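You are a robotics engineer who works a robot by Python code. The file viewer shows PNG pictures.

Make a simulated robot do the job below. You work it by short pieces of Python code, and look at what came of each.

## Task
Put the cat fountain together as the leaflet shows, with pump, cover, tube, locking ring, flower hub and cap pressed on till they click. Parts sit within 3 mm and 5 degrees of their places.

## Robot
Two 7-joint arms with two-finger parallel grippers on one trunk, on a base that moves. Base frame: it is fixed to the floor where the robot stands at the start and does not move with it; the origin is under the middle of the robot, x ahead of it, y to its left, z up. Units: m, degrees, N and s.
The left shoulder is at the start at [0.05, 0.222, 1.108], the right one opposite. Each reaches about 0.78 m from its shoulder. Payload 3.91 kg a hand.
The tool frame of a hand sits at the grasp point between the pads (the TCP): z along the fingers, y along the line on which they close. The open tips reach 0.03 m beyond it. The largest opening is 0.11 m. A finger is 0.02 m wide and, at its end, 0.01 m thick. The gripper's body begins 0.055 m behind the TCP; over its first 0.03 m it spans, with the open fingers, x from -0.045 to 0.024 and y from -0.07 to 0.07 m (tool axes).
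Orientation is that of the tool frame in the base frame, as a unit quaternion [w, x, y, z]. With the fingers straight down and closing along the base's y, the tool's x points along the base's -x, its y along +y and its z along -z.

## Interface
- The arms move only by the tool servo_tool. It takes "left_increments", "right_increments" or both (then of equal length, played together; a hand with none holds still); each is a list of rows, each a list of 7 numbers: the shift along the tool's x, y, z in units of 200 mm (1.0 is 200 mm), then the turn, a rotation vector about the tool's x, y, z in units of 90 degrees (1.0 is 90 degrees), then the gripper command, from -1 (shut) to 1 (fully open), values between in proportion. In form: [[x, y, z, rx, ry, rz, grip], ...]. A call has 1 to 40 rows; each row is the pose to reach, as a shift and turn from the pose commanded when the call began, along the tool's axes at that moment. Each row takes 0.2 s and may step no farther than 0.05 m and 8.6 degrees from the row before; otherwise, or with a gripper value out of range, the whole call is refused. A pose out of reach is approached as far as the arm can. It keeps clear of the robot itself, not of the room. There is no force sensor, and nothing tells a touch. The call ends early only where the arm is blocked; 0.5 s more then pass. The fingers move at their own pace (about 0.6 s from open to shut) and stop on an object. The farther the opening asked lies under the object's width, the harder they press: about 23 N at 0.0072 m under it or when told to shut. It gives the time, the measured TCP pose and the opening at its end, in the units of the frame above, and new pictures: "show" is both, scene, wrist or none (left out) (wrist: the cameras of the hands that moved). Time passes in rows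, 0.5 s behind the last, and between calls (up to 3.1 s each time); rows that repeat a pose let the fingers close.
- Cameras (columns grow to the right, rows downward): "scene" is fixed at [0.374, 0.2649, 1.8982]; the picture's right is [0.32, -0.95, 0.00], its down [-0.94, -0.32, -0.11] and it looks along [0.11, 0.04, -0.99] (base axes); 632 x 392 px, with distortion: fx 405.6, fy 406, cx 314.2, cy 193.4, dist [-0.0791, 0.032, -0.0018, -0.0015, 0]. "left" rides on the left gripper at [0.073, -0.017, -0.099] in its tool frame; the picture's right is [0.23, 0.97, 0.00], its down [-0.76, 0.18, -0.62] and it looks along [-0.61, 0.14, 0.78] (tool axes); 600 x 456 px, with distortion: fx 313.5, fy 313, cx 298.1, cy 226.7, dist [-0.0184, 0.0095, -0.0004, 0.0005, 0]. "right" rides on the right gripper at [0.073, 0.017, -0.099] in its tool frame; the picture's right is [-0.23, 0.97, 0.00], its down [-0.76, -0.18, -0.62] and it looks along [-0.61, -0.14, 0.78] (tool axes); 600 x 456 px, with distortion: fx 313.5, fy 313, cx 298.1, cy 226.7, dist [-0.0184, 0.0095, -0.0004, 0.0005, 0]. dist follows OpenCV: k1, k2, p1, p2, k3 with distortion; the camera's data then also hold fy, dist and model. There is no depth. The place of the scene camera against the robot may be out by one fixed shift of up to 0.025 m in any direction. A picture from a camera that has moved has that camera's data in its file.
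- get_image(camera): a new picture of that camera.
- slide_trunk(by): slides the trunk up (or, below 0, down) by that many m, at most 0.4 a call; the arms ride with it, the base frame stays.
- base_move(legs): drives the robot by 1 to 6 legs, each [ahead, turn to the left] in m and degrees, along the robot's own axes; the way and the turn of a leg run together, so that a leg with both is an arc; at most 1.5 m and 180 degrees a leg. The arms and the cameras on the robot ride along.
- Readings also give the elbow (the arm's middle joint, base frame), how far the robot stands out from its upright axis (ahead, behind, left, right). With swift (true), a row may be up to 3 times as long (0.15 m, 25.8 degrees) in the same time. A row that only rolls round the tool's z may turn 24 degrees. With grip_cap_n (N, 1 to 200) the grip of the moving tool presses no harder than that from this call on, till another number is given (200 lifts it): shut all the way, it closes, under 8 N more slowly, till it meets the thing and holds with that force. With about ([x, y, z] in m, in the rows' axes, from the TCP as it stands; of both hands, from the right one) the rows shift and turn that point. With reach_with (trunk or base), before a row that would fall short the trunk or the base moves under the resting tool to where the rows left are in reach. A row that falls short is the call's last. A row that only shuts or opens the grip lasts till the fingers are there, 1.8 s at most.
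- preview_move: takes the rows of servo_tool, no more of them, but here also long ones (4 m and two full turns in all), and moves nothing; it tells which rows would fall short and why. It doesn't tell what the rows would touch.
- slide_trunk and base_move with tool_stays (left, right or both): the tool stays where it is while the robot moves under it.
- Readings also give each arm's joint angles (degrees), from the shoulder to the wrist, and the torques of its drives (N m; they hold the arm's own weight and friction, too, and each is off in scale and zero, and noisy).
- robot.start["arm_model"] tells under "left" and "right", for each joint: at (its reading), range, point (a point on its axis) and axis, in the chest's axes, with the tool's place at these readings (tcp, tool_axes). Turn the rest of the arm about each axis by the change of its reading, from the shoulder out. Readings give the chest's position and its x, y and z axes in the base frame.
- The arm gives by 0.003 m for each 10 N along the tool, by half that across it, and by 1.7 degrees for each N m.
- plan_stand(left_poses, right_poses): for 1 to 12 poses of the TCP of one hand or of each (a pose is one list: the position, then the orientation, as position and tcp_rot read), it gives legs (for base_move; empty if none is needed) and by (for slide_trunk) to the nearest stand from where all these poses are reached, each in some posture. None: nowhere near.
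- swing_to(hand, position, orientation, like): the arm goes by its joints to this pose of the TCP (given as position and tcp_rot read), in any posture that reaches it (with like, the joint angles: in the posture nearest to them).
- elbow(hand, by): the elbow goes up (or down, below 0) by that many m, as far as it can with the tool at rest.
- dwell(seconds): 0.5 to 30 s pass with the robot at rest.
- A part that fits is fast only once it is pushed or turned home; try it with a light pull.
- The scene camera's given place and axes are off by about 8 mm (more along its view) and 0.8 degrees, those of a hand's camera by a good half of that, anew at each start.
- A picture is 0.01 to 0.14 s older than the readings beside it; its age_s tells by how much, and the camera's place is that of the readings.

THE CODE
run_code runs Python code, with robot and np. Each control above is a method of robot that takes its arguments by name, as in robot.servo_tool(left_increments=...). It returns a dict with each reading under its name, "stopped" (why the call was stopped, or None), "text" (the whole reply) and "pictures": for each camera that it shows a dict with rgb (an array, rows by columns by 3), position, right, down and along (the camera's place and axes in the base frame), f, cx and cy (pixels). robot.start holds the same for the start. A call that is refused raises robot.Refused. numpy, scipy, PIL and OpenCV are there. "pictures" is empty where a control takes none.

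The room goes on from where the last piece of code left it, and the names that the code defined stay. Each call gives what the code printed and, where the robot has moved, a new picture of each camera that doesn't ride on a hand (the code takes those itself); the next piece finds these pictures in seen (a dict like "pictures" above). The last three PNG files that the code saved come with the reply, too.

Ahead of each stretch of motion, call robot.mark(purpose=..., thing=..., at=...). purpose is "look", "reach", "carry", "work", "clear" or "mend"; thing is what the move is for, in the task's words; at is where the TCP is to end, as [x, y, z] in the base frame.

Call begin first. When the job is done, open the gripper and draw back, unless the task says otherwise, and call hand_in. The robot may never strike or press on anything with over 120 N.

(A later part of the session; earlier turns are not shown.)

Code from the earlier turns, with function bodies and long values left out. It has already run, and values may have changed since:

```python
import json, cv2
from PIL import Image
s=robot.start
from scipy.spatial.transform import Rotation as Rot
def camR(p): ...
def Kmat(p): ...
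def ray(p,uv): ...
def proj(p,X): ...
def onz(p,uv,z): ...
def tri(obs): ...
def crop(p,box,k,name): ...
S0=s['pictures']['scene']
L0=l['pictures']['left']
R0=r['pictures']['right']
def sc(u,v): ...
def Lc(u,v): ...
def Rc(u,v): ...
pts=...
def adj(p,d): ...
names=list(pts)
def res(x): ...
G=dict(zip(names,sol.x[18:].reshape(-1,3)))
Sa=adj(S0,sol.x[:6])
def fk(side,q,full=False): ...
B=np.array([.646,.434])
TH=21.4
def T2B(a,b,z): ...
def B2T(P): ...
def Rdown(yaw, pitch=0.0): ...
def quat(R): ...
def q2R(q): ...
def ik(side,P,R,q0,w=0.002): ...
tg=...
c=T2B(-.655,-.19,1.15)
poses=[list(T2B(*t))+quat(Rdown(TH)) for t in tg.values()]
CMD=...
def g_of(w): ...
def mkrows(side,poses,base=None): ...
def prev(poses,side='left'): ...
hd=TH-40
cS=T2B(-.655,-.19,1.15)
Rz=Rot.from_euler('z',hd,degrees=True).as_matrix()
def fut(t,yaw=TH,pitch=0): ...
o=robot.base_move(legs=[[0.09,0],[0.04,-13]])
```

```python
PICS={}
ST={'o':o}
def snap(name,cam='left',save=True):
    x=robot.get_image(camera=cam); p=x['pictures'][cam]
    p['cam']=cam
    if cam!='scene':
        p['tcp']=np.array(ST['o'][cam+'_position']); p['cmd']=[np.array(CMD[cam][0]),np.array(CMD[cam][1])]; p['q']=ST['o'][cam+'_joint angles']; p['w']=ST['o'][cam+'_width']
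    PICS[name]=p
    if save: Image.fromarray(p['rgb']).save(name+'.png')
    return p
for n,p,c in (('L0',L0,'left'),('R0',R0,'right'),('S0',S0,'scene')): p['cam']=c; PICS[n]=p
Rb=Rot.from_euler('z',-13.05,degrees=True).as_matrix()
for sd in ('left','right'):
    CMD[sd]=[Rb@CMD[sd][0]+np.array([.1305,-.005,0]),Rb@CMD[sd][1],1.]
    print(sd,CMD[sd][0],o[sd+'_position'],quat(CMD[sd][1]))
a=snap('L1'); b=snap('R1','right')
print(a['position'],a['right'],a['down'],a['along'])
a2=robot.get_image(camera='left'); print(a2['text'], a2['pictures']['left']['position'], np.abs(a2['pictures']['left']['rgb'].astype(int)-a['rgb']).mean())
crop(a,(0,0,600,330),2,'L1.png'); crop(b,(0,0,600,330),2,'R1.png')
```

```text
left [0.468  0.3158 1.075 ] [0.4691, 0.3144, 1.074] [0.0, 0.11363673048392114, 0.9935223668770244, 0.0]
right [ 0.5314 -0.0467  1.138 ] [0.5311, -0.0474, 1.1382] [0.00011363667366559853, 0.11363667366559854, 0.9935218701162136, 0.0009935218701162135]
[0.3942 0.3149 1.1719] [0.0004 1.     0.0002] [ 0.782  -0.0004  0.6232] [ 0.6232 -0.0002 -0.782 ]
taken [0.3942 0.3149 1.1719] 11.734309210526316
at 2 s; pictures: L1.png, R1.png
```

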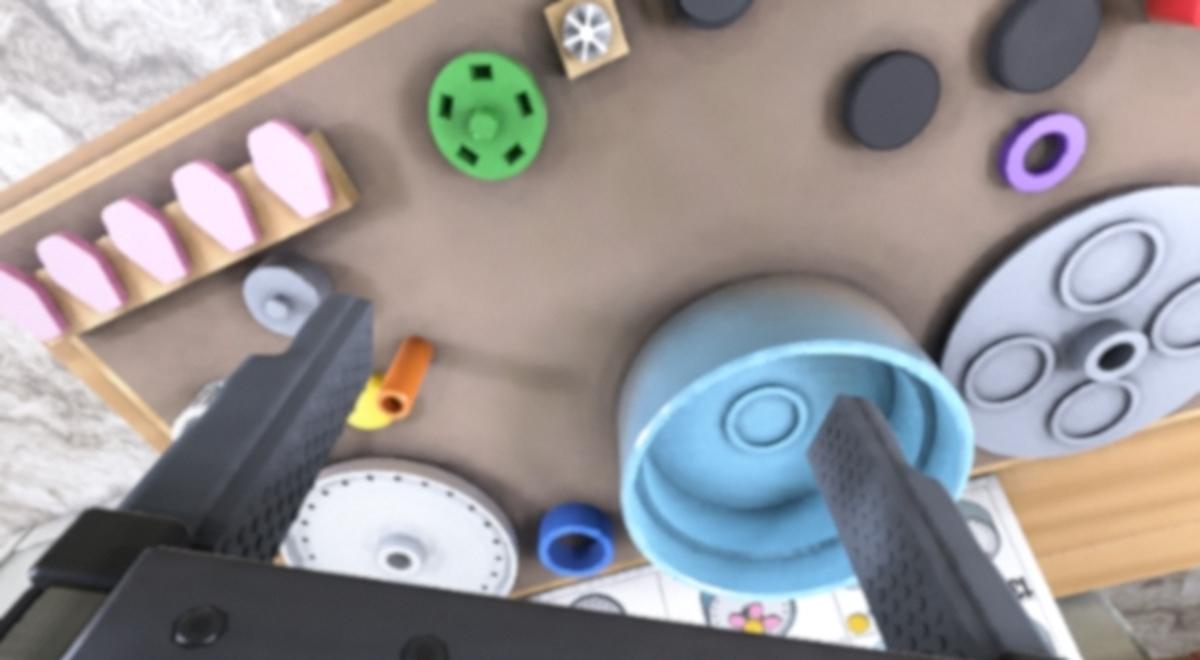

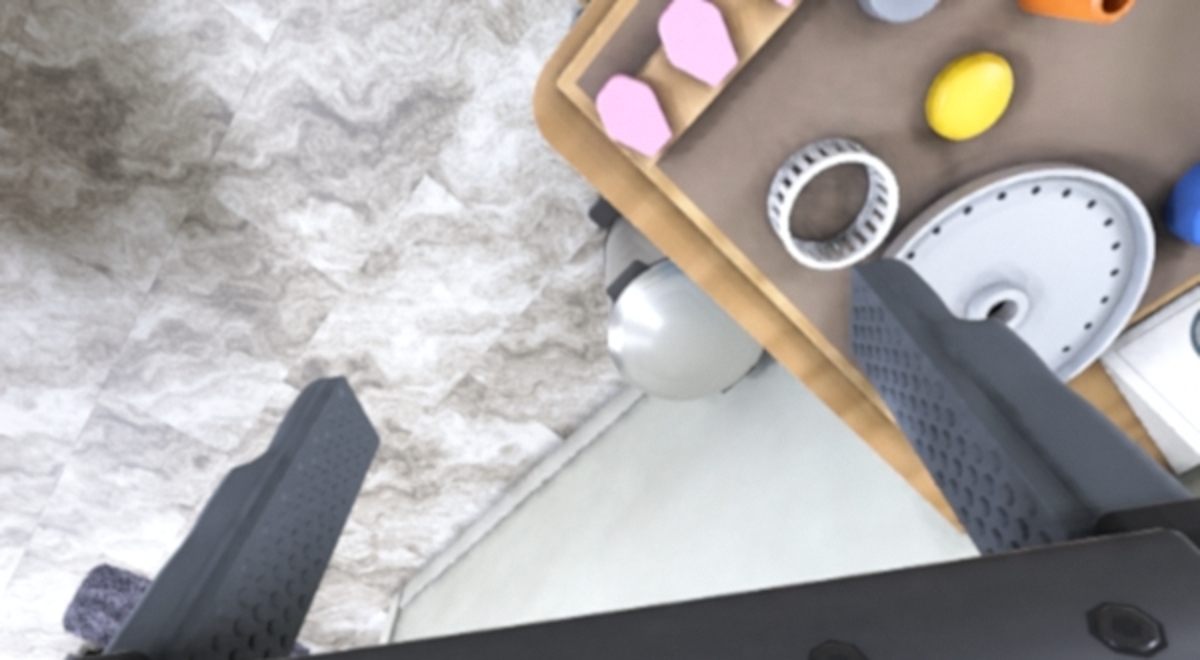

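```python
def W(P,R=None,g=None,v=0.2,r=0.03): return dict(P=np.array(P,float),R=R,g=g,v=v,r=r)
def plan(side,wps,acc=0.45,wmax=40.,start=None):
    P,R,g=start or CMD[side]
    Ps=[np.array(P)];Rs=[R];gs=[g];vs=[];rs=[0]
    for w in wps:
        Ps.append(w['P']);Rs.append(Rs[-1] if w['R'] is None else w['R']);gs.append(gs[-1] if w['g'] is None else w['g']);vs.append(w['v']);rs.append(w['r'])
    n=len(vs); L=[np.linalg.norm(Ps[i+1]-Ps[i]) for i in range(n)]
    def at(i,u):
        dR=Rot.from_matrix(Rs[i].T@Rs[i+1]).as_rotvec()
        return Ps[i]+(Ps[i+1]-Ps[i])*u, Rs[i]@Rot.from_rotvec(dR*u).as_matrix(), gs[i]+(gs[i+1]-gs[i])*u
    def mix(a,b,t):
        return a[0]+(b[0]-a[0])*t, a[1]@Rot.from_rotvec(Rot.from_matrix(a[1].T@b[1]).as_rotvec()*t).as_matrix(), a[2]+(b[2]-a[2])*t
    cut=[0]+[min(rs[i],.5*L[i-1] if i>1 else .9*L[i-1],.5*L[i] if i<n-1 else .9*L[i]) for i in range(1,n)]+[0]
    D=[];V=[]
    for i in range(n):
        u0=cut[i]/max(L[i],1e-9);u1=1-cut[i+1]/max(L[i],1e-9)
        for u in np.linspace(u0,u1,40,endpoint=False): D.append(at(i,u));V.append(vs[i])
        if i<n-1 and cut[i+1]>0:
            a=at(i,u1);b=at(i,1.);c=at(i+1,cut[i+1]/L[i+1])
            for t in np.linspace(0,1,24,endpoint=False): D.append(mix(mix(a,b,t),mix(b,c,t),t));V.append(min(vs[i]+(vs[i+1]-vs[i])*t,max(0.04,np.sqrt(acc*cut[i+1]*1.5))))
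    D.append(at(n-1,1.));V.append(vs[-1])
    dl=np.array([np.linalg.norm(D[k+1][0]-D[k][0]) for k in range(len(D)-1)])
    da=np.array([np.degrees(Rot.from_matrix(D[k][1].T@D[k+1][1]).magnitude()) for k in range(len(D)-1)])
    ds=np.maximum(np.maximum(dl,da*0.2/wmax),1e-7)
    vm=np.minimum(np.array(V[:-1])*ds/np.maximum(dl,1e-9),0.2); vm=np.r_[vm,0.]; vm[0]=0
    for k in range(len(ds)): vm[k+1]=min(vm[k+1],np.sqrt(vm[k]**2+2*acc*ds[k]))
    for k in range(len(ds)-1,-1,-1): vm[k]=min(vm[k],np.sqrt(vm[k+1]**2+2*acc*ds[k]))
    t=np.r_[0,np.cumsum(2*ds/np.maximum(vm[:-1]+vm[1:],1e-4))]
    N=max(1,int(np.ceil(t[-1]/0.2-0.05))); out=[]
    for tt in np.linspace(0,t[-1],N+1)[1:]:
        k=min(np.searchsorted(t,tt,'right')-1,len(D)-2); out.append(mix(D[k],D[k+1],np.clip((tt-t[k])/(t[k+1]-t[k]),0,1)))
    return [(p,r_,float(np.clip(g_,-1,1))) for p,r_,g_ in out]
LOG=[]
def report(o,side='left'):
    Pm=np.array(o[side+'_position']); Rm=q2R(o[side+'_tcp_rot'])
    print('t',o['t'],'stopped',o['stopped'],'| T',B2T(Pm),'err mm',np.round((Pm-CMD[side][0])*1e3,1),'deg',np.round(np.degrees(Rot.from_matrix(Rm@CMD[side][1].T).as_rotvec()),2),'w',o[side+'_width'])
    print('   q',o[side+'_joint angles'],'tq',o[side+'_joint torques'],'elbow',np.round(B2T(np.array(o[side+'_elbow'])),2),'chest z',o['chest position'][2])
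def play(poses,side='left',other=None,**kw):
    for i in range(0,len(poses),40):
        ch=poses[i:i+40]; args={side+'_increments':mkrows(side,ch)}
        if other: args['right_increments']=mkrows('right',other[i:i+40])
        o=robot.servo_tool(**args,**kw); ST['o']=o
        CMD[side]=list(ch[-1])
        if other: CMD['right']=list(other[i:i+40][-1])
        LOG.append((o,[np.array(CMD[side][0]),np.array(CMD[side][1]),CMD[side][2]]))
        report(o,side)
        extra=[ln for ln in o['text'].split('\n') if not any(ln.startswith(k) for k in ('t:','left_','right_','trunk','robot x','stands','chest'))]
        if extra: print(extra)
        if o['stopped']: break
    return o
def go(wps,side='left',**kw): return play(plan(side,wps),side,**kw)
# nominal camera mount in the tool frame
Rtc=(q2R(s['left_tcp_rot']).T@camR(L0).T)   # columns: right, down, along
ptc=np.array([.073,-.0168,-.0988])
def tool_for_cam(Pc,head,elev):
    h=np.radians(head);e=np.radians(elev)
    al=np.array([np.cos(h)*np.cos(e),np.sin(h)*np.cos(e),np.sin(e)]); ri=np.array([-np.sin(h),np.cos(h),0]); dn=np.cross(al,ri)
    R=np.c_[ri,dn,al]@Rtc.T
    return Pc-R@ptc,R
Pl,Rl=tool_for_cam(T2B(-.10,-.06,1.12),TH,-3)
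pl=plan('left',[W(Pl,Rl)])
Pr=Rb@np.array([.33,-.2,1.138])+[.13,-.005,0]
n=len(pl); pr=[(CMD['right'][0]+(Pr-CMD['right'][0])*(0.5-0.5*np.cos(np.pi*(k+1)/n)),CMD['right'][1],1.) for k in range(n)]
print(n,B2T(Pl),prev(pl),prev(pr,'right'),max(np.linalg.norm(pr[k+1][0]-pr[k][0]) for k in range(n-1)))
```

```text
9 [ 0.0236 -0.0603  1.1104] every row is in reach every row is in reach 0.04510672437656723
at 2 s; pictures: scene
```

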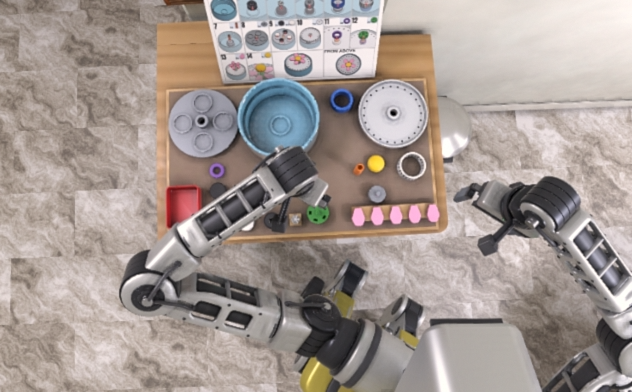

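```python
robot.mark(purpose='look',thing='leaflet',at=list(map(float,Pl)))
o=play(pl,other=pr)
def snapn(name,n=4,cam='left'):
    p=snap(name,cam,False); acc=p['rgb'].astype(float)
    for i in range(n-1): acc+=robot.get_image(camera=cam)['pictures'][cam]['rgb']
    p['f32']=(acc/n).astype(np.float32); p['rgb']=np.clip(np.round(acc/n),0,255).astype(np.uint8); return p
p=snapn('L2',6)
im=Image.fromarray(p['rgb']).crop((60,0,540,300)).rotate(180).resize((1440,900),Image.BICUBIC); im.save('a.png')
```

```text
t 4.5 stopped None | T [ 0.0244 -0.0609  1.1091] err mm [ 0.9 -0.3 -1.3] deg [ 0.05 -0.03 -0.2 ] w 0.1102
   q [4.1, 113.3, 3.3, 107.8, 72.8, -62.5, 49.4] tq [6.71, 10.07, 6.04, -2.01, -0.67, 0.36, -0.07] elbow [-0.31  0.16  1.23] chest z 1.1089
["left joints allow a turn about the tool's z of: [220.0, -130.0]", "right joints allow a turn about the tool's z of: [310.0, -60.0]"]
at 4 s; pictures: scene, a.png
```

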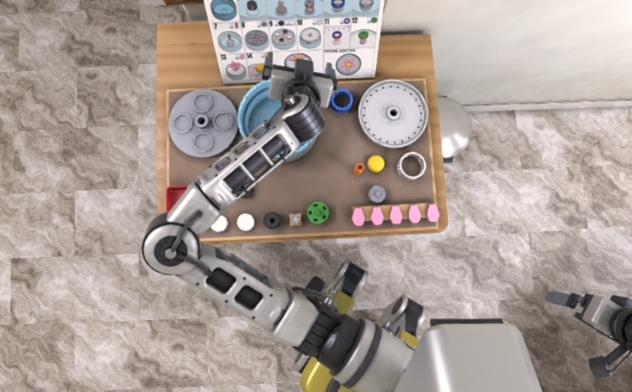

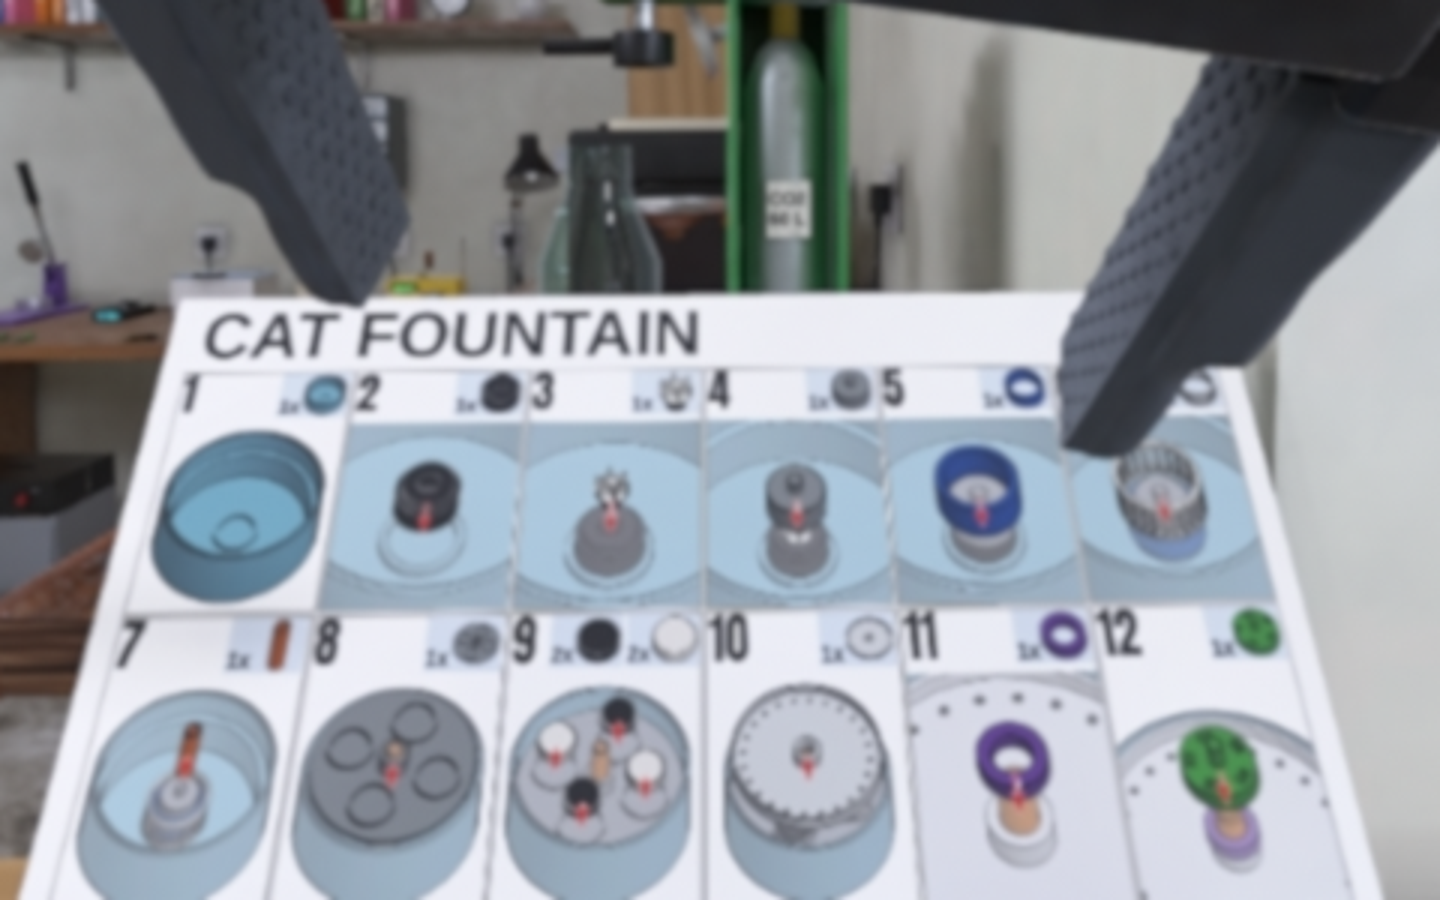

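```python
p=snapn('L2',12)
def sharp(f,sig=1.1,k=0.004):
    f=f.astype(np.float32); h,w=f.shape[:2]; pad=cv2.copyMakeBorder(f,16,16,16,16,cv2.BORDER_REFLECT)
    fy=np.fft.fftfreq(h+32)[:,None]; fx=np.fft.fftfreq(w+32)[None,:]
    H=np.exp(-2*np.pi**2*sig**2*(fx**2+fy**2)); Wn=H*(1+k)/(H*H+k)
    return np.clip(np.stack([np.real(np.fft.ifft2(np.fft.fft2(pad[...,c])*Wn)) for c in range(3)],-1)[16:-16,16:-16],0,255)
sh=sharp(p['f32'],1.1,0.006).astype(np.uint8)
im=Image.fromarray(sh).crop((60,0,540,300)).rotate(180)
im.crop((30,115,250,300)).resize((1320,1110),Image.BICUBIC).save('a.png')
im.crop((225,115,445,300)).resize((1320,1110),Image.BICUBIC).save('b.png')
```

```text
at 4 s; pictures: a.png, b.png
```

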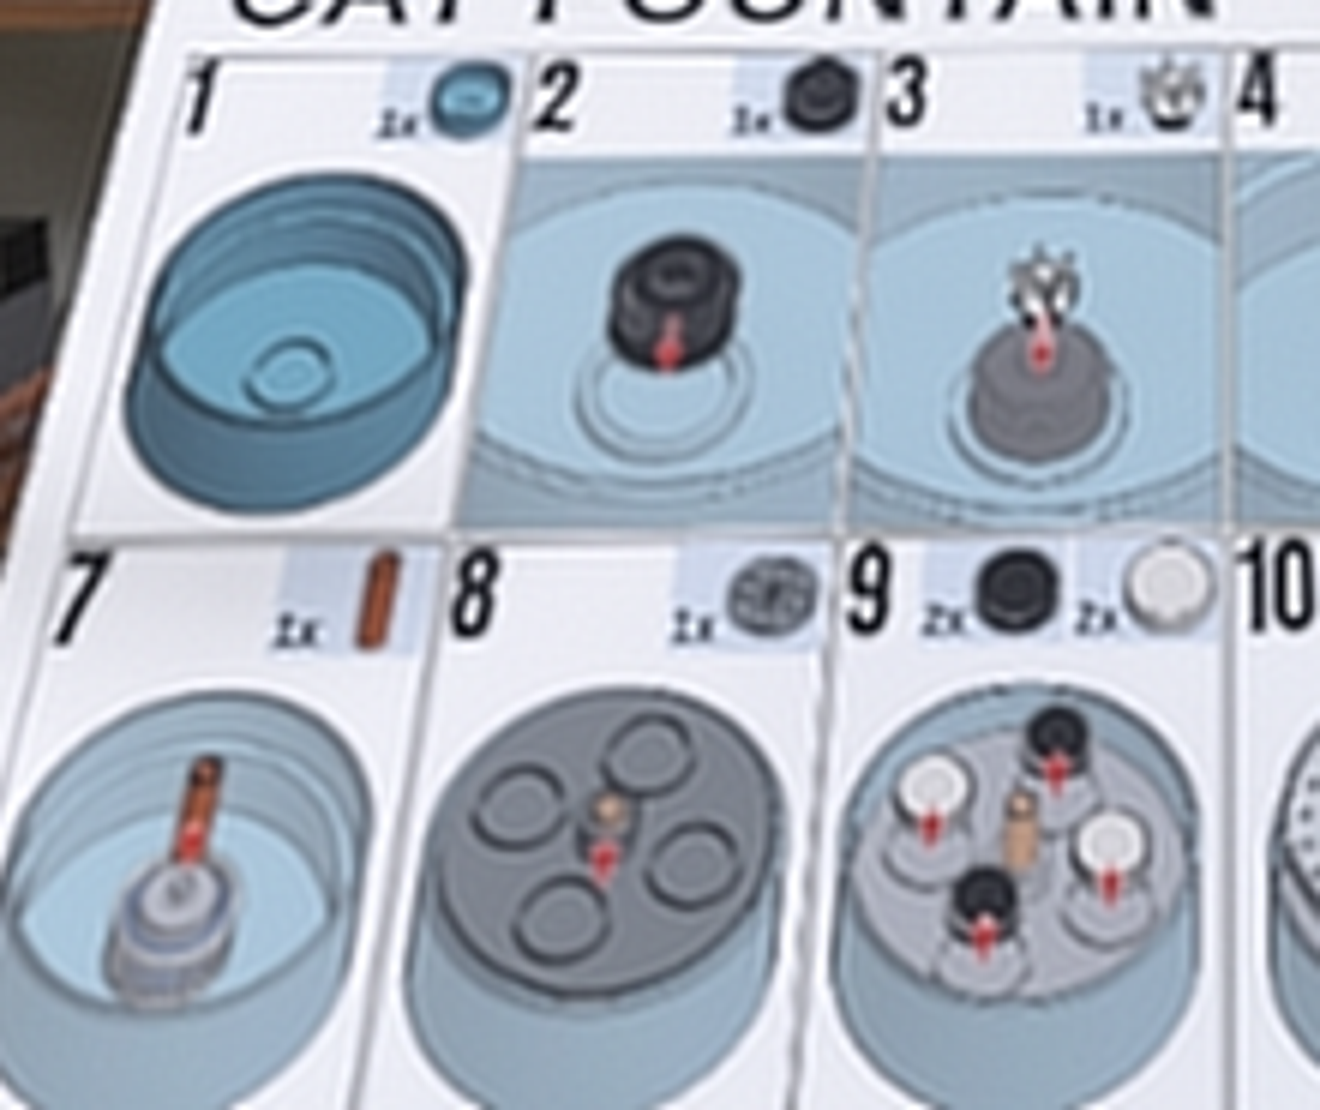

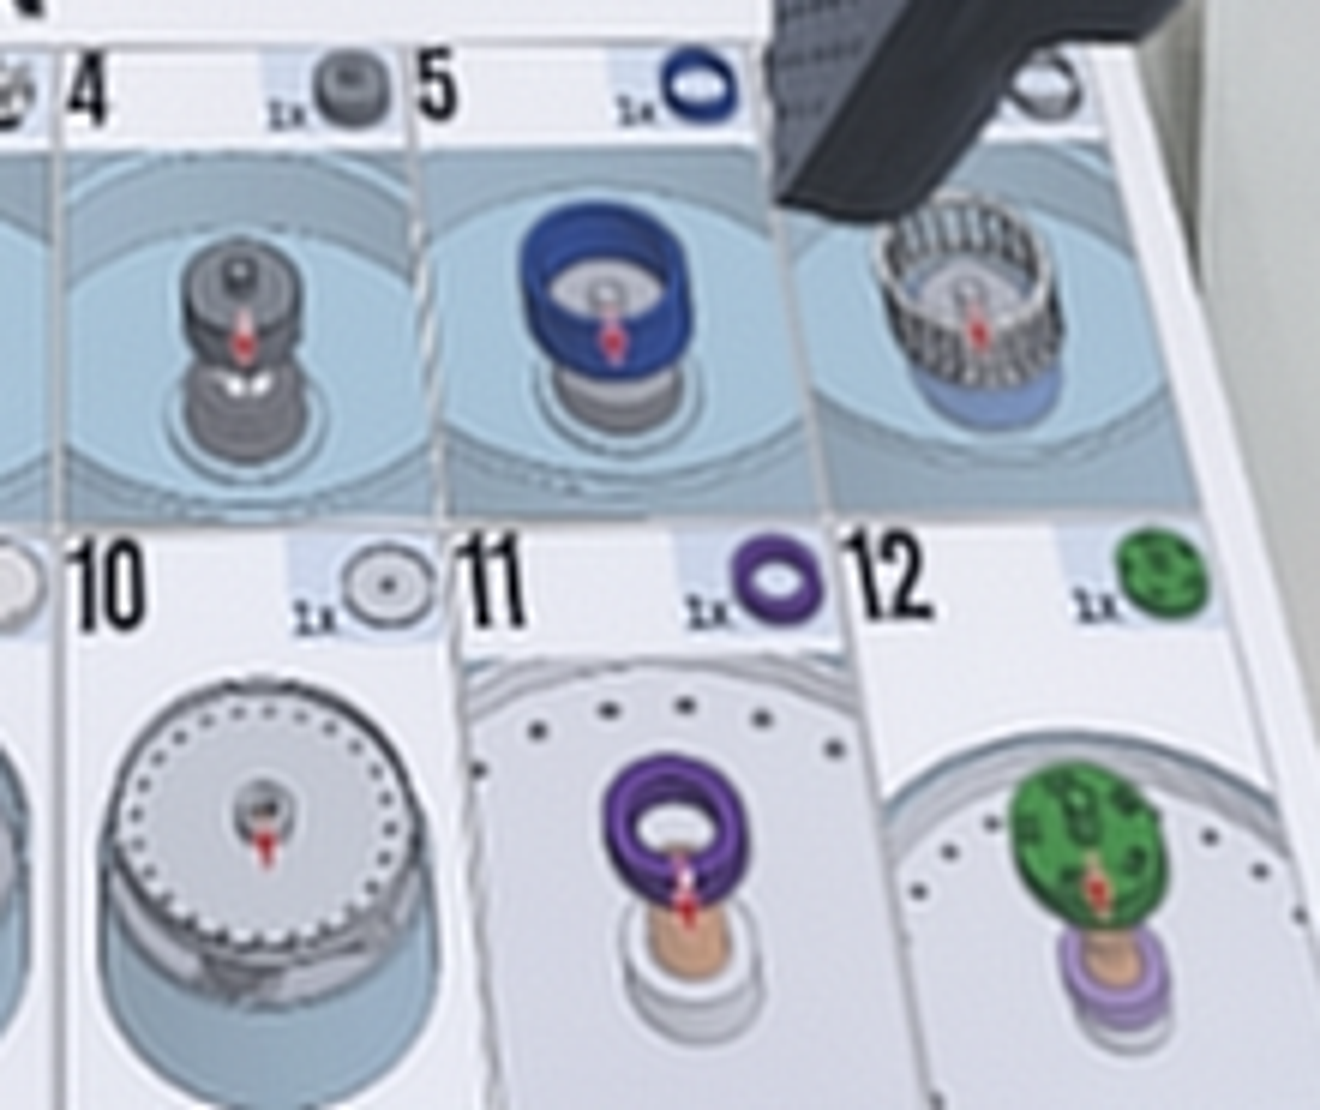

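```python
robot.mark(purpose='reach',thing='pump',at=list(map(float,T2B(-.259,.03,.84))))
o=go([W(T2B(-.075,-.025,1.045),Rdown(TH-4,14))])
p=snapn('L3',6)
def show(p,box=(0,0,600,330),k=2,name='a.png',shp=True,rot=False):
    f=sharp(p['f32'],1.0,0.01).astype(np.uint8) if shp and 'f32' in p else p['rgb']
    im=Image.fromarray(f).crop(box); im=im.resize((int(im.width*k),int(im.height*k)),Image.BICUBIC)
    if rot: im=im.rotate(180)
    im.save(name)
show(p,k=2.5,rot=True)
```

```text
t 6.3 stopped None | T [-0.0742 -0.0261  1.0423] err mm [ 1.1 -0.8 -2.7] deg [ 0.06  0.06 -0.  ] w 0.1102
   q [21.0, 109.9, -12.7, 108.4, 100.9, -82.7, 44.0] tq [4.36, 10.81, 6.42, -1.51, -0.19, 0.22, -0.05] elbow [-0.33  0.18  1.21] chest z 1.1091
["left joints allow a turn about the tool's z of: [210.0, -150.0]"]
at 6 s; pictures: scene, a.png
```

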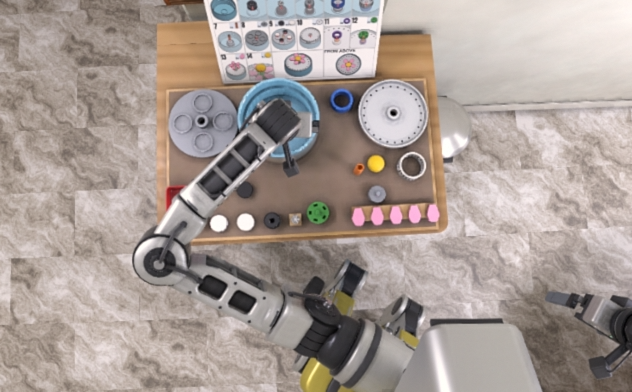

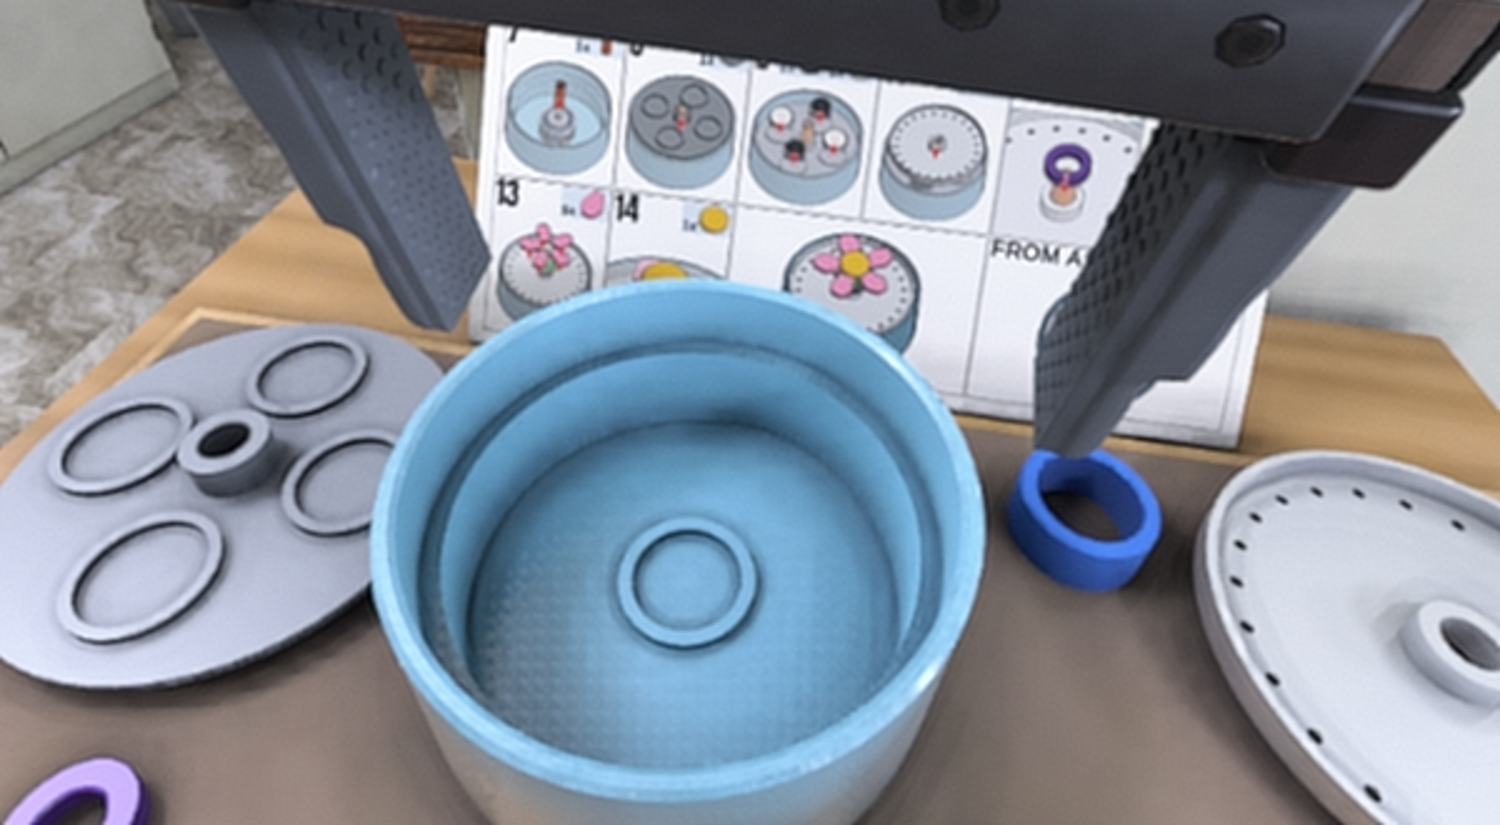

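```python
RD=Rdown(TH)
ps=plan('left',[W(T2B(-.255,.03,.95),RD,g_of(.07),r=.05),W(T2B(-.259,.030,.895),RD,g_of(.058))])
print(len(ps),prev(ps))
o=play(ps)
p=snapn('L4',6); show(p,k=2.5,rot=True)
```

```text
9 every row is in reach
t 8.8 stopped None | T [-0.2603  0.0284  0.8951] err mm [-0.6 -1.9  0.1] deg [-0.09 -0.13  0.03] w 0.058
   q [41.6, 130.0, -69.7, 140.7, 94.6, -55.3, 49.3] tq [0.42, 7.41, 4.47, 0.09, 0.11, -0.05, -0.11] elbow [-0.43  0.2   1.24] chest z 1.1091
["left joints allow a turn about the tool's z of: [220.0, -120.0]"]
at 9 s; pictures: scene, a.png
```

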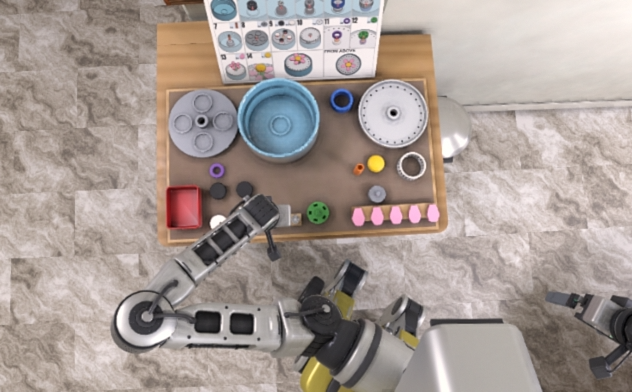

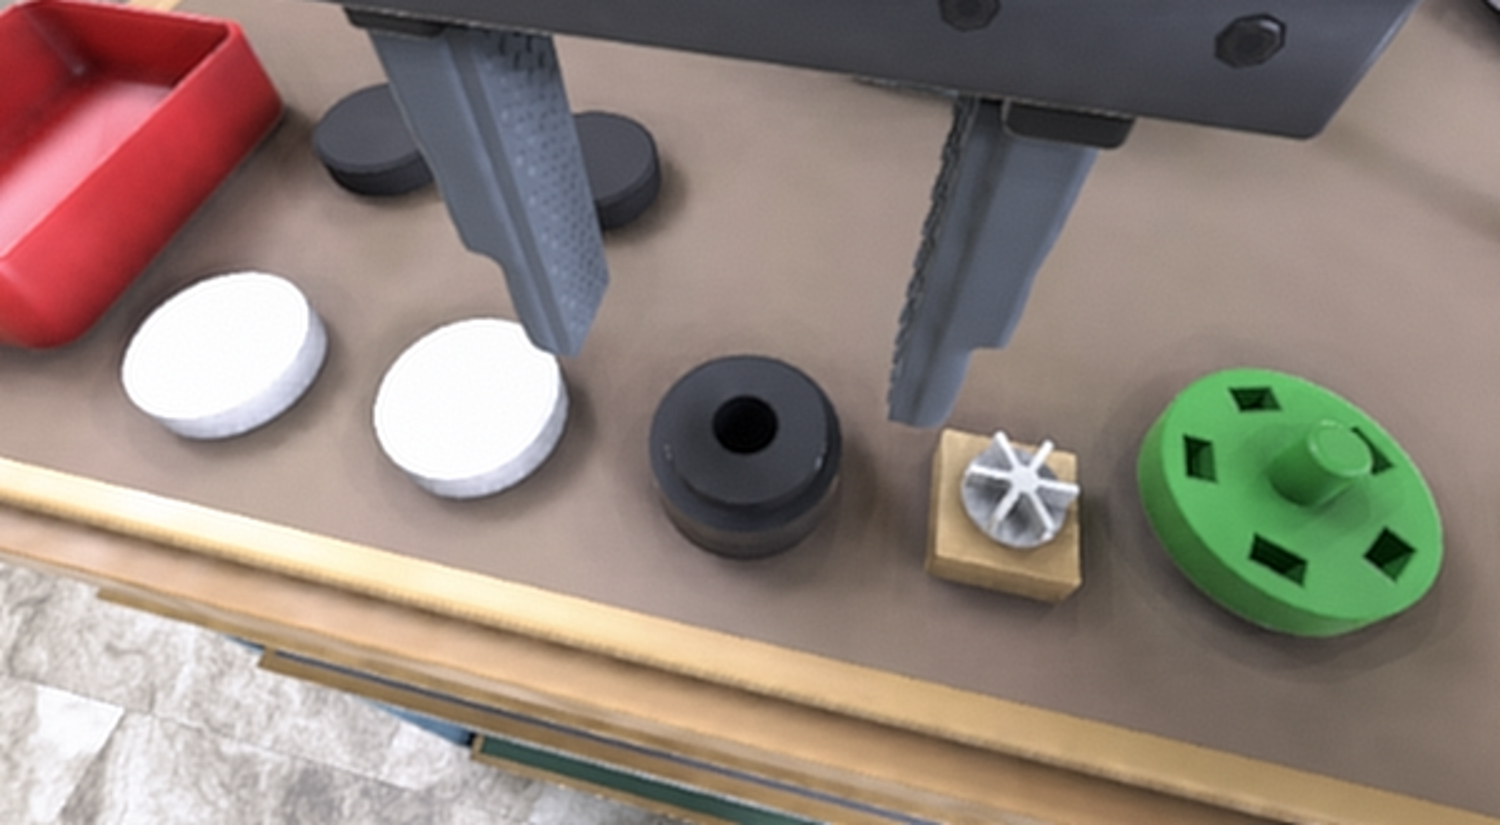

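```python
def grid(p,box,k,name,step=10,gam=1.0,shp=True,draw=None):
    f=(sharp(p['f32'],1.0,0.01) if shp and 'f32' in p else p['rgb']).astype(np.float32)
    f=(255*(f/255)**gam).astype(np.uint8)
    x0,y0,x1,y1=box; im=cv2.resize(f[y0:y1,x0:x1],None,fx=k,fy=k,interpolation=cv2.INTER_CUBIC)
    to=lambda u,v:(int(round((u-x0+.5)*k-.5)),int(round((v-y0+.5)*k-.5)))
    if step:
        for u in range((x0//step+1)*step,x1,step):
            cv2.putText(im,str(u),(to(u,0)[0]-12,12),0,.4,(255,0,0),1)
            for v in range((y0//step+1)*step,y1,step): cv2.circle(im,to(u,v),1,(255,0,0),-1)
        for v in range((y0//step+1)*step,y1,step): cv2.putText(im,str(v),(0,to(0,v)[1]+4),0,.4,(255,0,0),1)
    for pts_,col in (draw or []):
        for u,v in pts_:
            if np.isfinite(u) and abs(u)<5000 and abs(v)<5000: cv2.circle(im,to(u,v),1,col,-1)
    if name: Image.fromarray(im).save(name)
    return im
a=grid(PICS['L4'],(200,145,270,245),9,None); b=grid(PICS['L4'],(340,165,410,265),9,None)
Image.fromarray(np.hstack([a,b])).save('a.png')
a=grid(PICS['L3'],(140,135,210,235),9,None); b=grid(PICS['L3'],(390,180,460,280),9,None)
Image.fromarray(np.hstack([a,b])).save('b.png')
grid(PICS['L4'],(160,80,350,200),8,'c.png',gam=.7);
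```

```text
at 9 s; pictures: a.png, b.png, c.png
```

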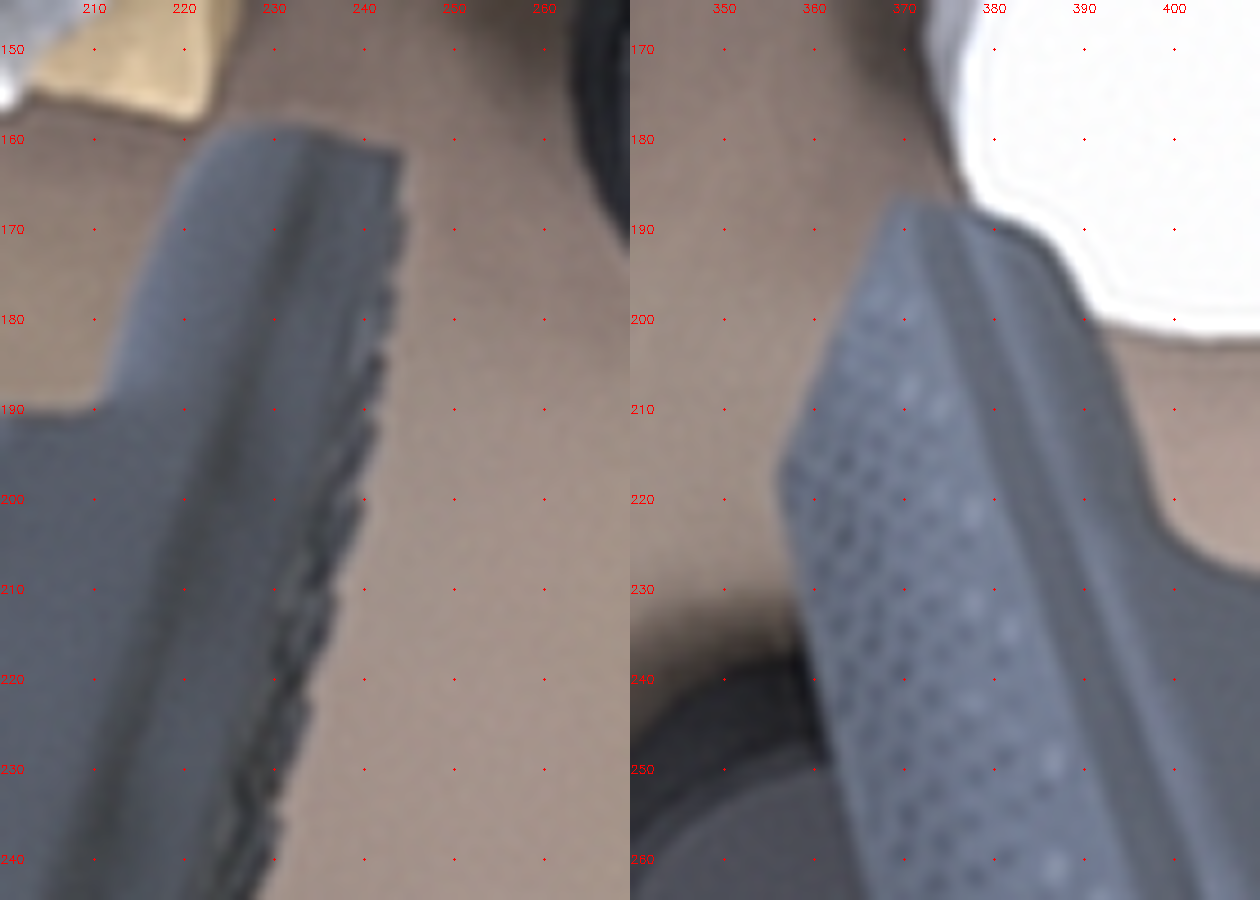

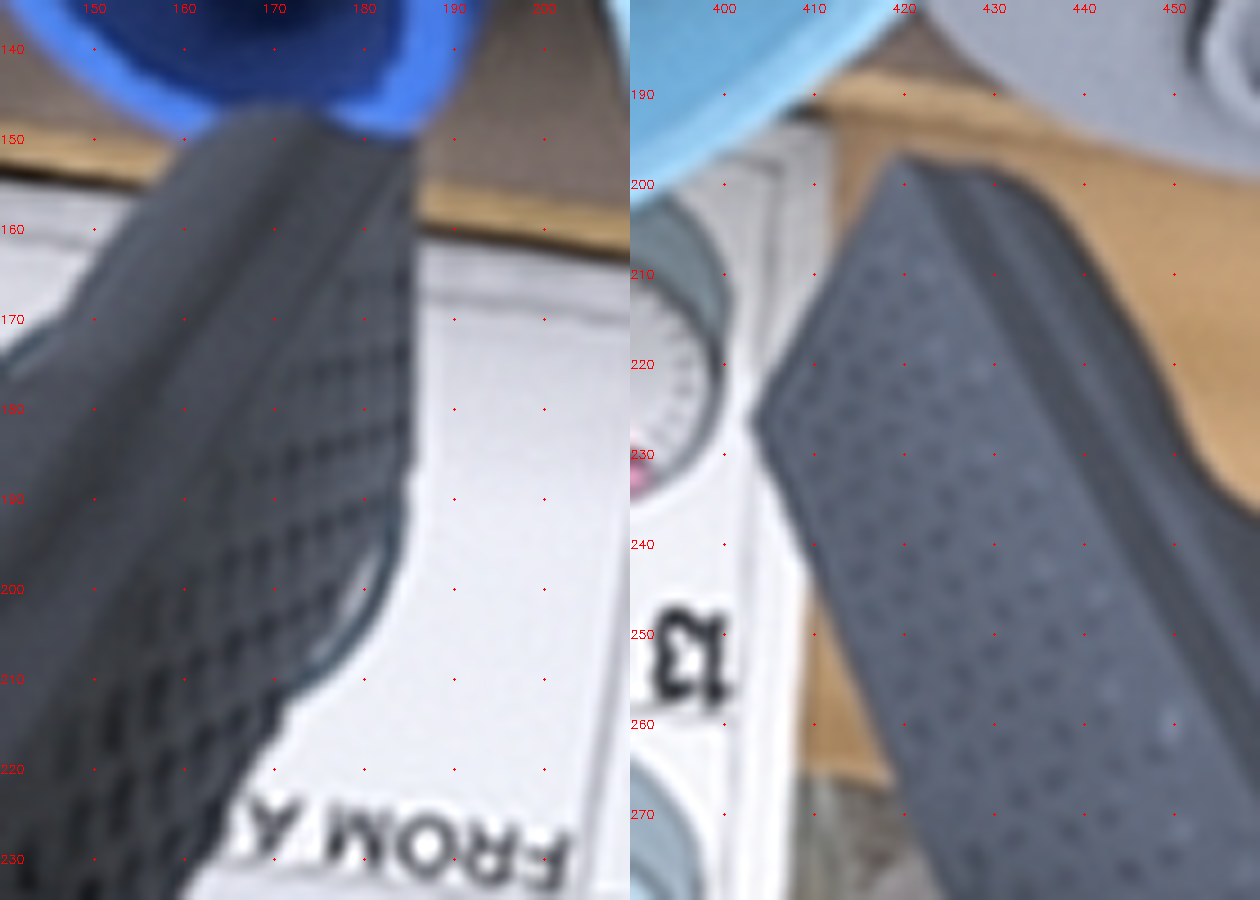

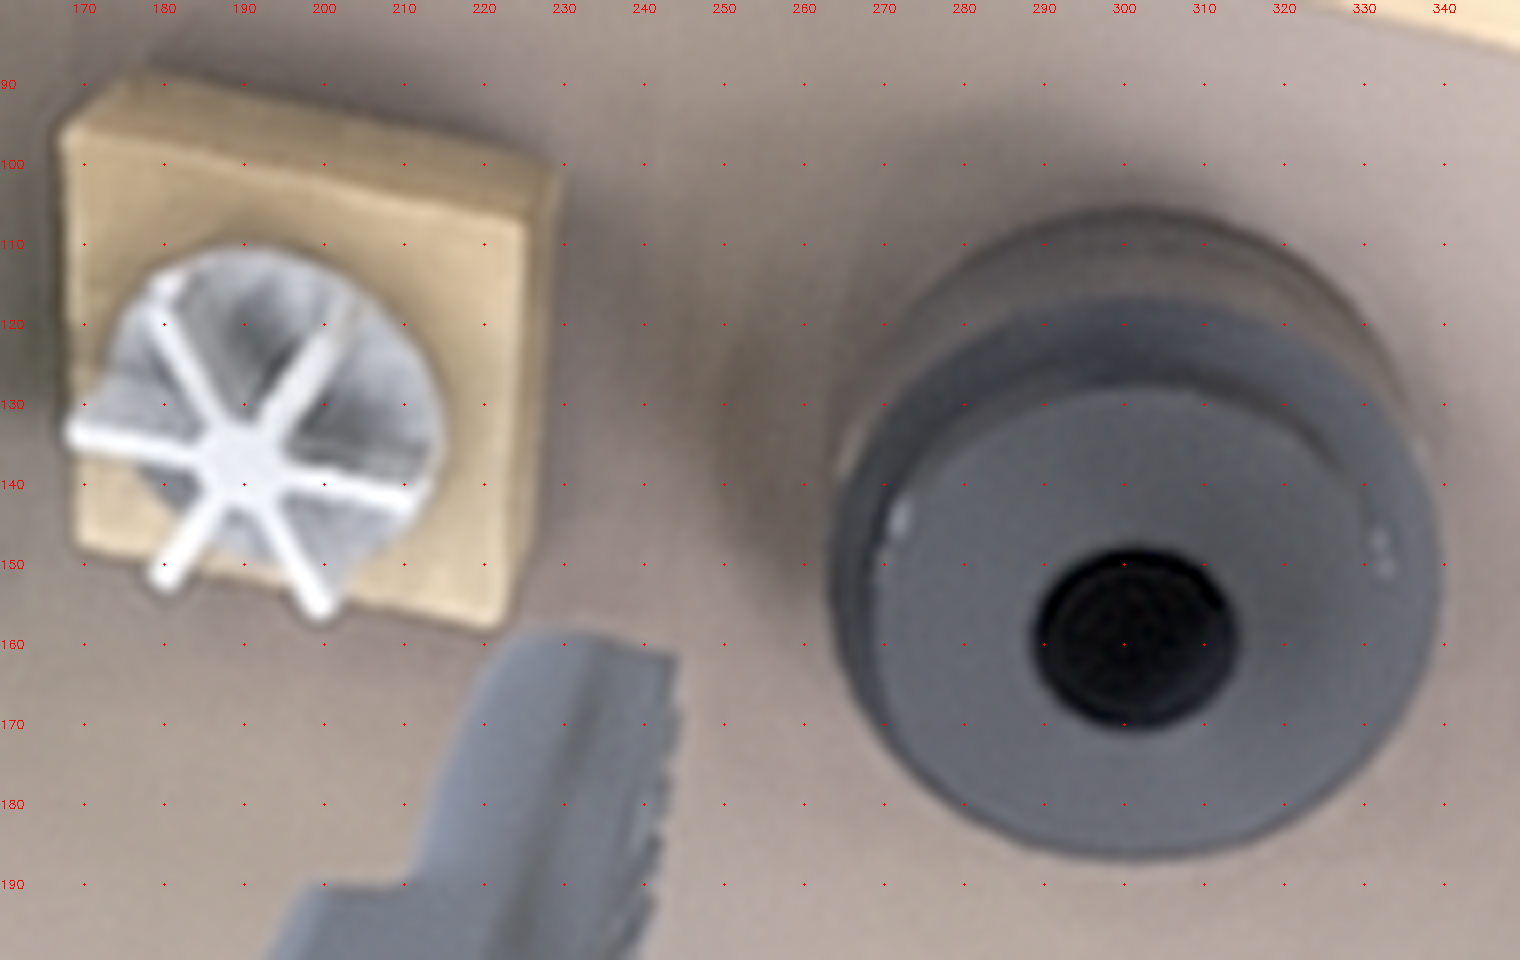

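```python
RT=Rot.from_euler('z',TH,degrees=True).as_matrix(); OT=np.r_[B,0]
Rtc_r=(q2R(s['right_tcp_rot']).T@camR(R0).T); ptc_r=np.array([.073,.0168,-.0988])
MN={'left':(ptc,Rtc),'right':(ptc_r,Rtc_r)}
L0['tcp']=np.array(s['left_position']); R0['tcp']=np.array(s['right_position'])
def toolpose(p):
    pt,Rt=MN[p['cam']]; R=camR(p).T@Rt.T; P1=p['position']-R@pt
    P=(P1+p['tcp'])/2
    return RT.T@(P-OT),RT.T@R
for n in ('L1','L2','L3','L4'):
    p=PICS[n]; P,R=toolpose(p); Pc=RT.T@(p['cmd'][0]-OT); Rc_=RT.T@p['cmd'][1]
    print(n,'tcp-cmd',(B2T(p['tcp'])-Pc)*1e3,'cam-cmd',(2*P-B2T(p['tcp'])-Pc)*1e3,np.degrees(Rot.from_matrix(R@Rc_.T).as_rotvec()))
PAR={'mount_left':np.zeros(6),'mount_right':np.zeros(6),'scene':np.zeros(6)}
PRI={'mount_left':(np.zeros(6),np.r_[[.003]*3,[np.radians(.35)]*3]),'mount_right':(np.zeros(6),np.r_[[.003]*3,[np.radians(.35)]*3]),'scene':(np.zeros(6),np.r_[[.017]*3,[np.radians(.7)]*3])}
def rv(v): return cv2.Rodrigues(np.asarray(v,float))[0]
def tool_of(n,par=None):
    par=par or PAR; p=PICS[n]
    if 'TP' not in p: p['TP']=toolpose(p)
    d=par.get('pose_'+n,np.zeros(6)); return p['TP'][0]+d[:3],rv(d[3:])@p['TP'][1]
def cam_of(n,par=None,tool=False):
    par=par or PAR; p=PICS[n]
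    if p['cam']=='scene':
        d=par['scene']; return RT.T@(p['position']-OT)+d[:3],RT.T@camR(p).T@rv(d[3:])
    pt,Rt=MN[p['cam']]; m=par['mount_'+p['cam']]; pt=pt+m[:3]; Rt=Rt@rv(m[3:])
    if tool: return pt,Rt
    P,R=tool_of(n,par); return P+R@pt,R@Rt
def pj(p,C,X):
    c=(np.atleast_2d(X)-C[0])@C[1]
    x=c[:,0]/c[:,2]; y=c[:,1]/c[:,2]; k1,k2,p1,p2,k3=p['dist']; r2=x*x+y*y; f=1+k1*r2+k2*r2*r2
    return np.c_[p['f']*(x*f+2*p1*x*y+p2*(r2+2*x*x))+p['cx'],p['fy']*(y*f+p1*(r2+2*y*y)+2*p2*x*y)+p['cy']]
def und(p,uv):
    n=cv2.undistortPoints(np.array(uv,float).reshape(-1,1,2),Kmat(p),np.array(p['dist'],float)).reshape(-1,2); return np.c_[n,np.ones(len(n))]
def bp(n,uv,z,tool=False):
    C=cam_of(n,tool=tool); d=und(PICS[n],uv)@C[1].T; return C[0]+d*((z-C[0][2])/d[:,2])[:,None]
def P_(n,X,tool=False): return pj(PICS[n],cam_of(n,tool=tool),X)
def addpose(n,sp=.0006,sr=.06):
    if PICS[n]['cam']!='scene' and 'pose_'+n not in PAR:
        PAR['pose_'+n]=np.zeros(6); PRI['pose_'+n]=(np.zeros(6),np.r_[[sp]*3,[np.radians(sr)]*3])
OBS=[]   # (keys, function(par)->residuals, label)
def solve(free=None,obs=None,verbose=False):
    obs=OBS if obs is None else obs
    keys=[k for k in PAR if (free is None or k in free) and any(k in o[0] for o in obs)]
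    ix={};n=0
    for k in keys: ix[k]=slice(n,n+len(PAR[k])); n+=len(PAR[k])
    for it in range(12):
        H=np.zeros((n,n)); g=np.zeros(n); cost=0
        for ks,f,lab in obs:
            kk=[k for k in ks if k in ix]
            if not kk: continue
            r=f(PAR); w=1/np.sqrt(1+(r/2)**2); J=[];I=[]
            for k in kk:
                for j in range(len(PAR[k])):
                    PAR[k][j]+=1e-6; J.append((f(PAR)-r)/1e-6); PAR[k][j]-=1e-6; I.append(ix[k].start+j)
            J=np.array(J).T*w[:,None]; H[np.ix_(I,I)]+=J.T@J; g[I]+=J.T@(r*w); cost+=((r*w)**2).sum()
        for k in keys:
            m,sg=PRI.get(k,(PAR[k],np.ones(len(PAR[k]))*.05)); I=np.arange(n)[ix[k]]
            H[I,I]+=1/sg**2; g[I]+=(PAR[k]-m)/sg**2
        dx=-np.linalg.solve(H,g)
        for k in keys: PAR[k]+=dx[ix[k]]
        if np.abs(dx).max()<1e-5: break
    sd=np.sqrt(np.diag(np.linalg.inv(H)))
    if verbose:
        for ks,f,lab in obs:
            r=f(PAR); 
            if np.sqrt((r**2).mean())>verbose: print('  res',lab,round(float(np.sqrt((r**2).mean())),2),len(r))
    return {k:sd[ix[k]] for k in keys}
def camkeys(n): 
    addpose(n); c=PICS[n]['cam']; return ['scene'] if c=='scene' else ['mount_'+c,'pose_'+n]
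def addpt(key,n,uv,sig=.5):
    uv=np.array(uv,float)
    OBS.append((camkeys(n)+[key],lambda par:(pj(PICS[n],cam_of(n,par),par[key][:3])[0]-uv)/sig,('pt',key,n)))
for n in names:
    PAR[n]=B2T(G[n])
    for c,uv in pts[n]: addpt(n,c+'0',uv,.5)
h2=lambda u,v:((u+.5)/2-.5,(v+.5)/2-.5)
r25=lambda u,v:(600-(u+.5)/2.5-.5,330-(v+.5)/2.5-.5)
for k,n,uv in [('imp','L1',h2(587,34)),('hub','L1',h2(483,126)),('black2','L1',h2(896,103)),('purple','L1',h2(1046,154)),('trayhub','L1',h2(1117,356)),('tube','L1',h2(394,403)),('lidhub','L1',h2(398,561)),('cover','L1',h2(275,309)),
  ('cage','R1',h2(832,212)),('cFR','R1',h2(567,86)),('trayhub','L3',r25(226,440)),('lidhub','L3',r25(1472,642)),('white1','L4',r25(216,346)),('white2','L4',r25(467,400)),('pump','L4',(301.2,159.2)),('imp','L4',(190,138.2)),('hub','L4',r25(1340,450))]:
    addpt(k,n,uv,.6)
# fingertip corners: (x half width, z of tips, y offset)
PAR['finger']=np.array([.009,.03,0.]); PRI['finger']=(np.array([.009,.03,0.]),np.array([.002,.0007,.0007]))
def addtip(n,w,sx,sy,uv,sig=.6):
    uv=np.array(uv,float)
    OBS.append((['mount_left','finger'],lambda par:(pj(PICS[n],cam_of(n,par,True),[sx*par['finger'][0],sy*(w/2+par['finger'][2]),par['finger'][1]])[0]-uv)/sig,('tip',n,sx,sy)))
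addtip('L4',.058,1,-1,(244.5,161.3));addtip('L4',.058,1,1,(369.2,186.3));addtip('L4',.058,-1,1,(355.6,217.3))
addtip('L3',.1102,1,-1,(185.8,149.8));addtip('L3',.1102,1,1,(419.3,196.3));addtip('L3',.1102,-1,1,(403,226.6))
sd=solve(verbose=1.2)
for k in PAR: print(k,np.round(PAR[k]*1e3,1),np.round(sd[k]*1e3,1))
```

```text
L1 tcp-cmd [ 0.4821 -1.6558 -1.    ] cam-cmd [ 0.4691 -1.4203 -1.98  ] [-0.0058  0.0682 -0.0887]
L2 tcp-cmd [ 0.7499 -0.6188 -1.2905] cam-cmd [ 1.1951 -2.4781  0.2436] [ 0.12    0.0259 -0.0196]
L3 tcp-cmd [ 0.7544 -1.1096 -2.7   ] cam-cmd [ 2.0989 -1.236  -1.0815] [ 0.0344  0.0496 -0.0044]
L4 tcp-cmd [-1.2719 -1.573   0.1   ] cam-cmd [ 0.619  -1.9057 -0.651 ] [-0.0784 -0.0564 -0.0068]
  res ('pt', 'imp', 'L0') 3.11 2
  res ('pt', 'cage', 'R1') 1.25 2
mount_left [ 5.5 -3.7 -0.2 -1.  -5.   4.9] [0.7 0.5 1.1 2.6 3.1 2.1]
mount_right [-4.1  0.   3.  -3.8 -1.3  3.2] [1.7 2.1 1.9 3.9 4.2 3.5]
scene [ -1.2  -6.8 -15.4   0.9  14.9   2.6] [8.3 7.  3.2 7.8 6.5 2.6]
white1 [-262.5  168.   820.2] [1.  1.1 1.7]
pose_L0 [ 0.1 -0.1  0.3 -0.3 -0.   0.2] [0.5 0.5 0.6 1.  1.  1. ]
white2 [-262.1   97.5  819.7] [1.  0.9 2. ]
black1 [-174.1  168.8  816.6] [2.  1.2 3. ]
black2 [-175.6   98.2  818.4] [1.2 1.  2.3]
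pump [-261.    26.9  834.4] [1.2 0.6 2.4]
imp [-260.9  -33.   836.1] [0.9 0.6 1.9]
pose_R0 [ 0.   0.1 -0.4  0.   0.1 -0. ] [0.6 0.6 0.6 1.  1.  1. ]
purple [-120.8  170.7  817.1] [1.4 1.2 2.3]
trayhub [ 10.6 204.6 838.5] [1.6 1.4 2.1]
lidhub [  12.4 -310.   832.2] [2.1 1.7 2.6]
tube [-138.1 -205.1  870.1] [1.5 1.1 2.2]
cage [-135.7 -347.3  839.6] [2.1 1.4 3.4]
cover [-205.4 -250.6  840.1] [1.3 1.3 2.4]
hub [-246.4  -92.4  847.6] [1.  0.8 1.7]
cFL [-302.4  304.1  807.1] [1.7 2.3 4.2]
cFR [-301.7 -410.6  809.1] [1.5 1.7 4. ]
pose_L1 [ 0.2  0.   0.2 -0.1 -0.2  0.3] [0.5 0.5 0.5 1.  1.  0.9]
pose_R1 [ 0.1 -0.2  0.3 -0.1 -0.2 -0.1] [0.6 0.6 0.6 1.  1.  1. ]
pose_L3 [-0.4  0.1 -0.   0.3  0.3 -0.4] [0.5 0.6 0.5 1.  1.  1. ]
pose_L4 [-0.   0.1 -0.3  0.1 -0.  -0.2] [0.5 0.5 0.6 1.  1.  1. ]
finger [ 9.6 29.7  0.7] [0.2 0.7 0.3]
at 9 s; pictures: none, as the robot has not moved
```

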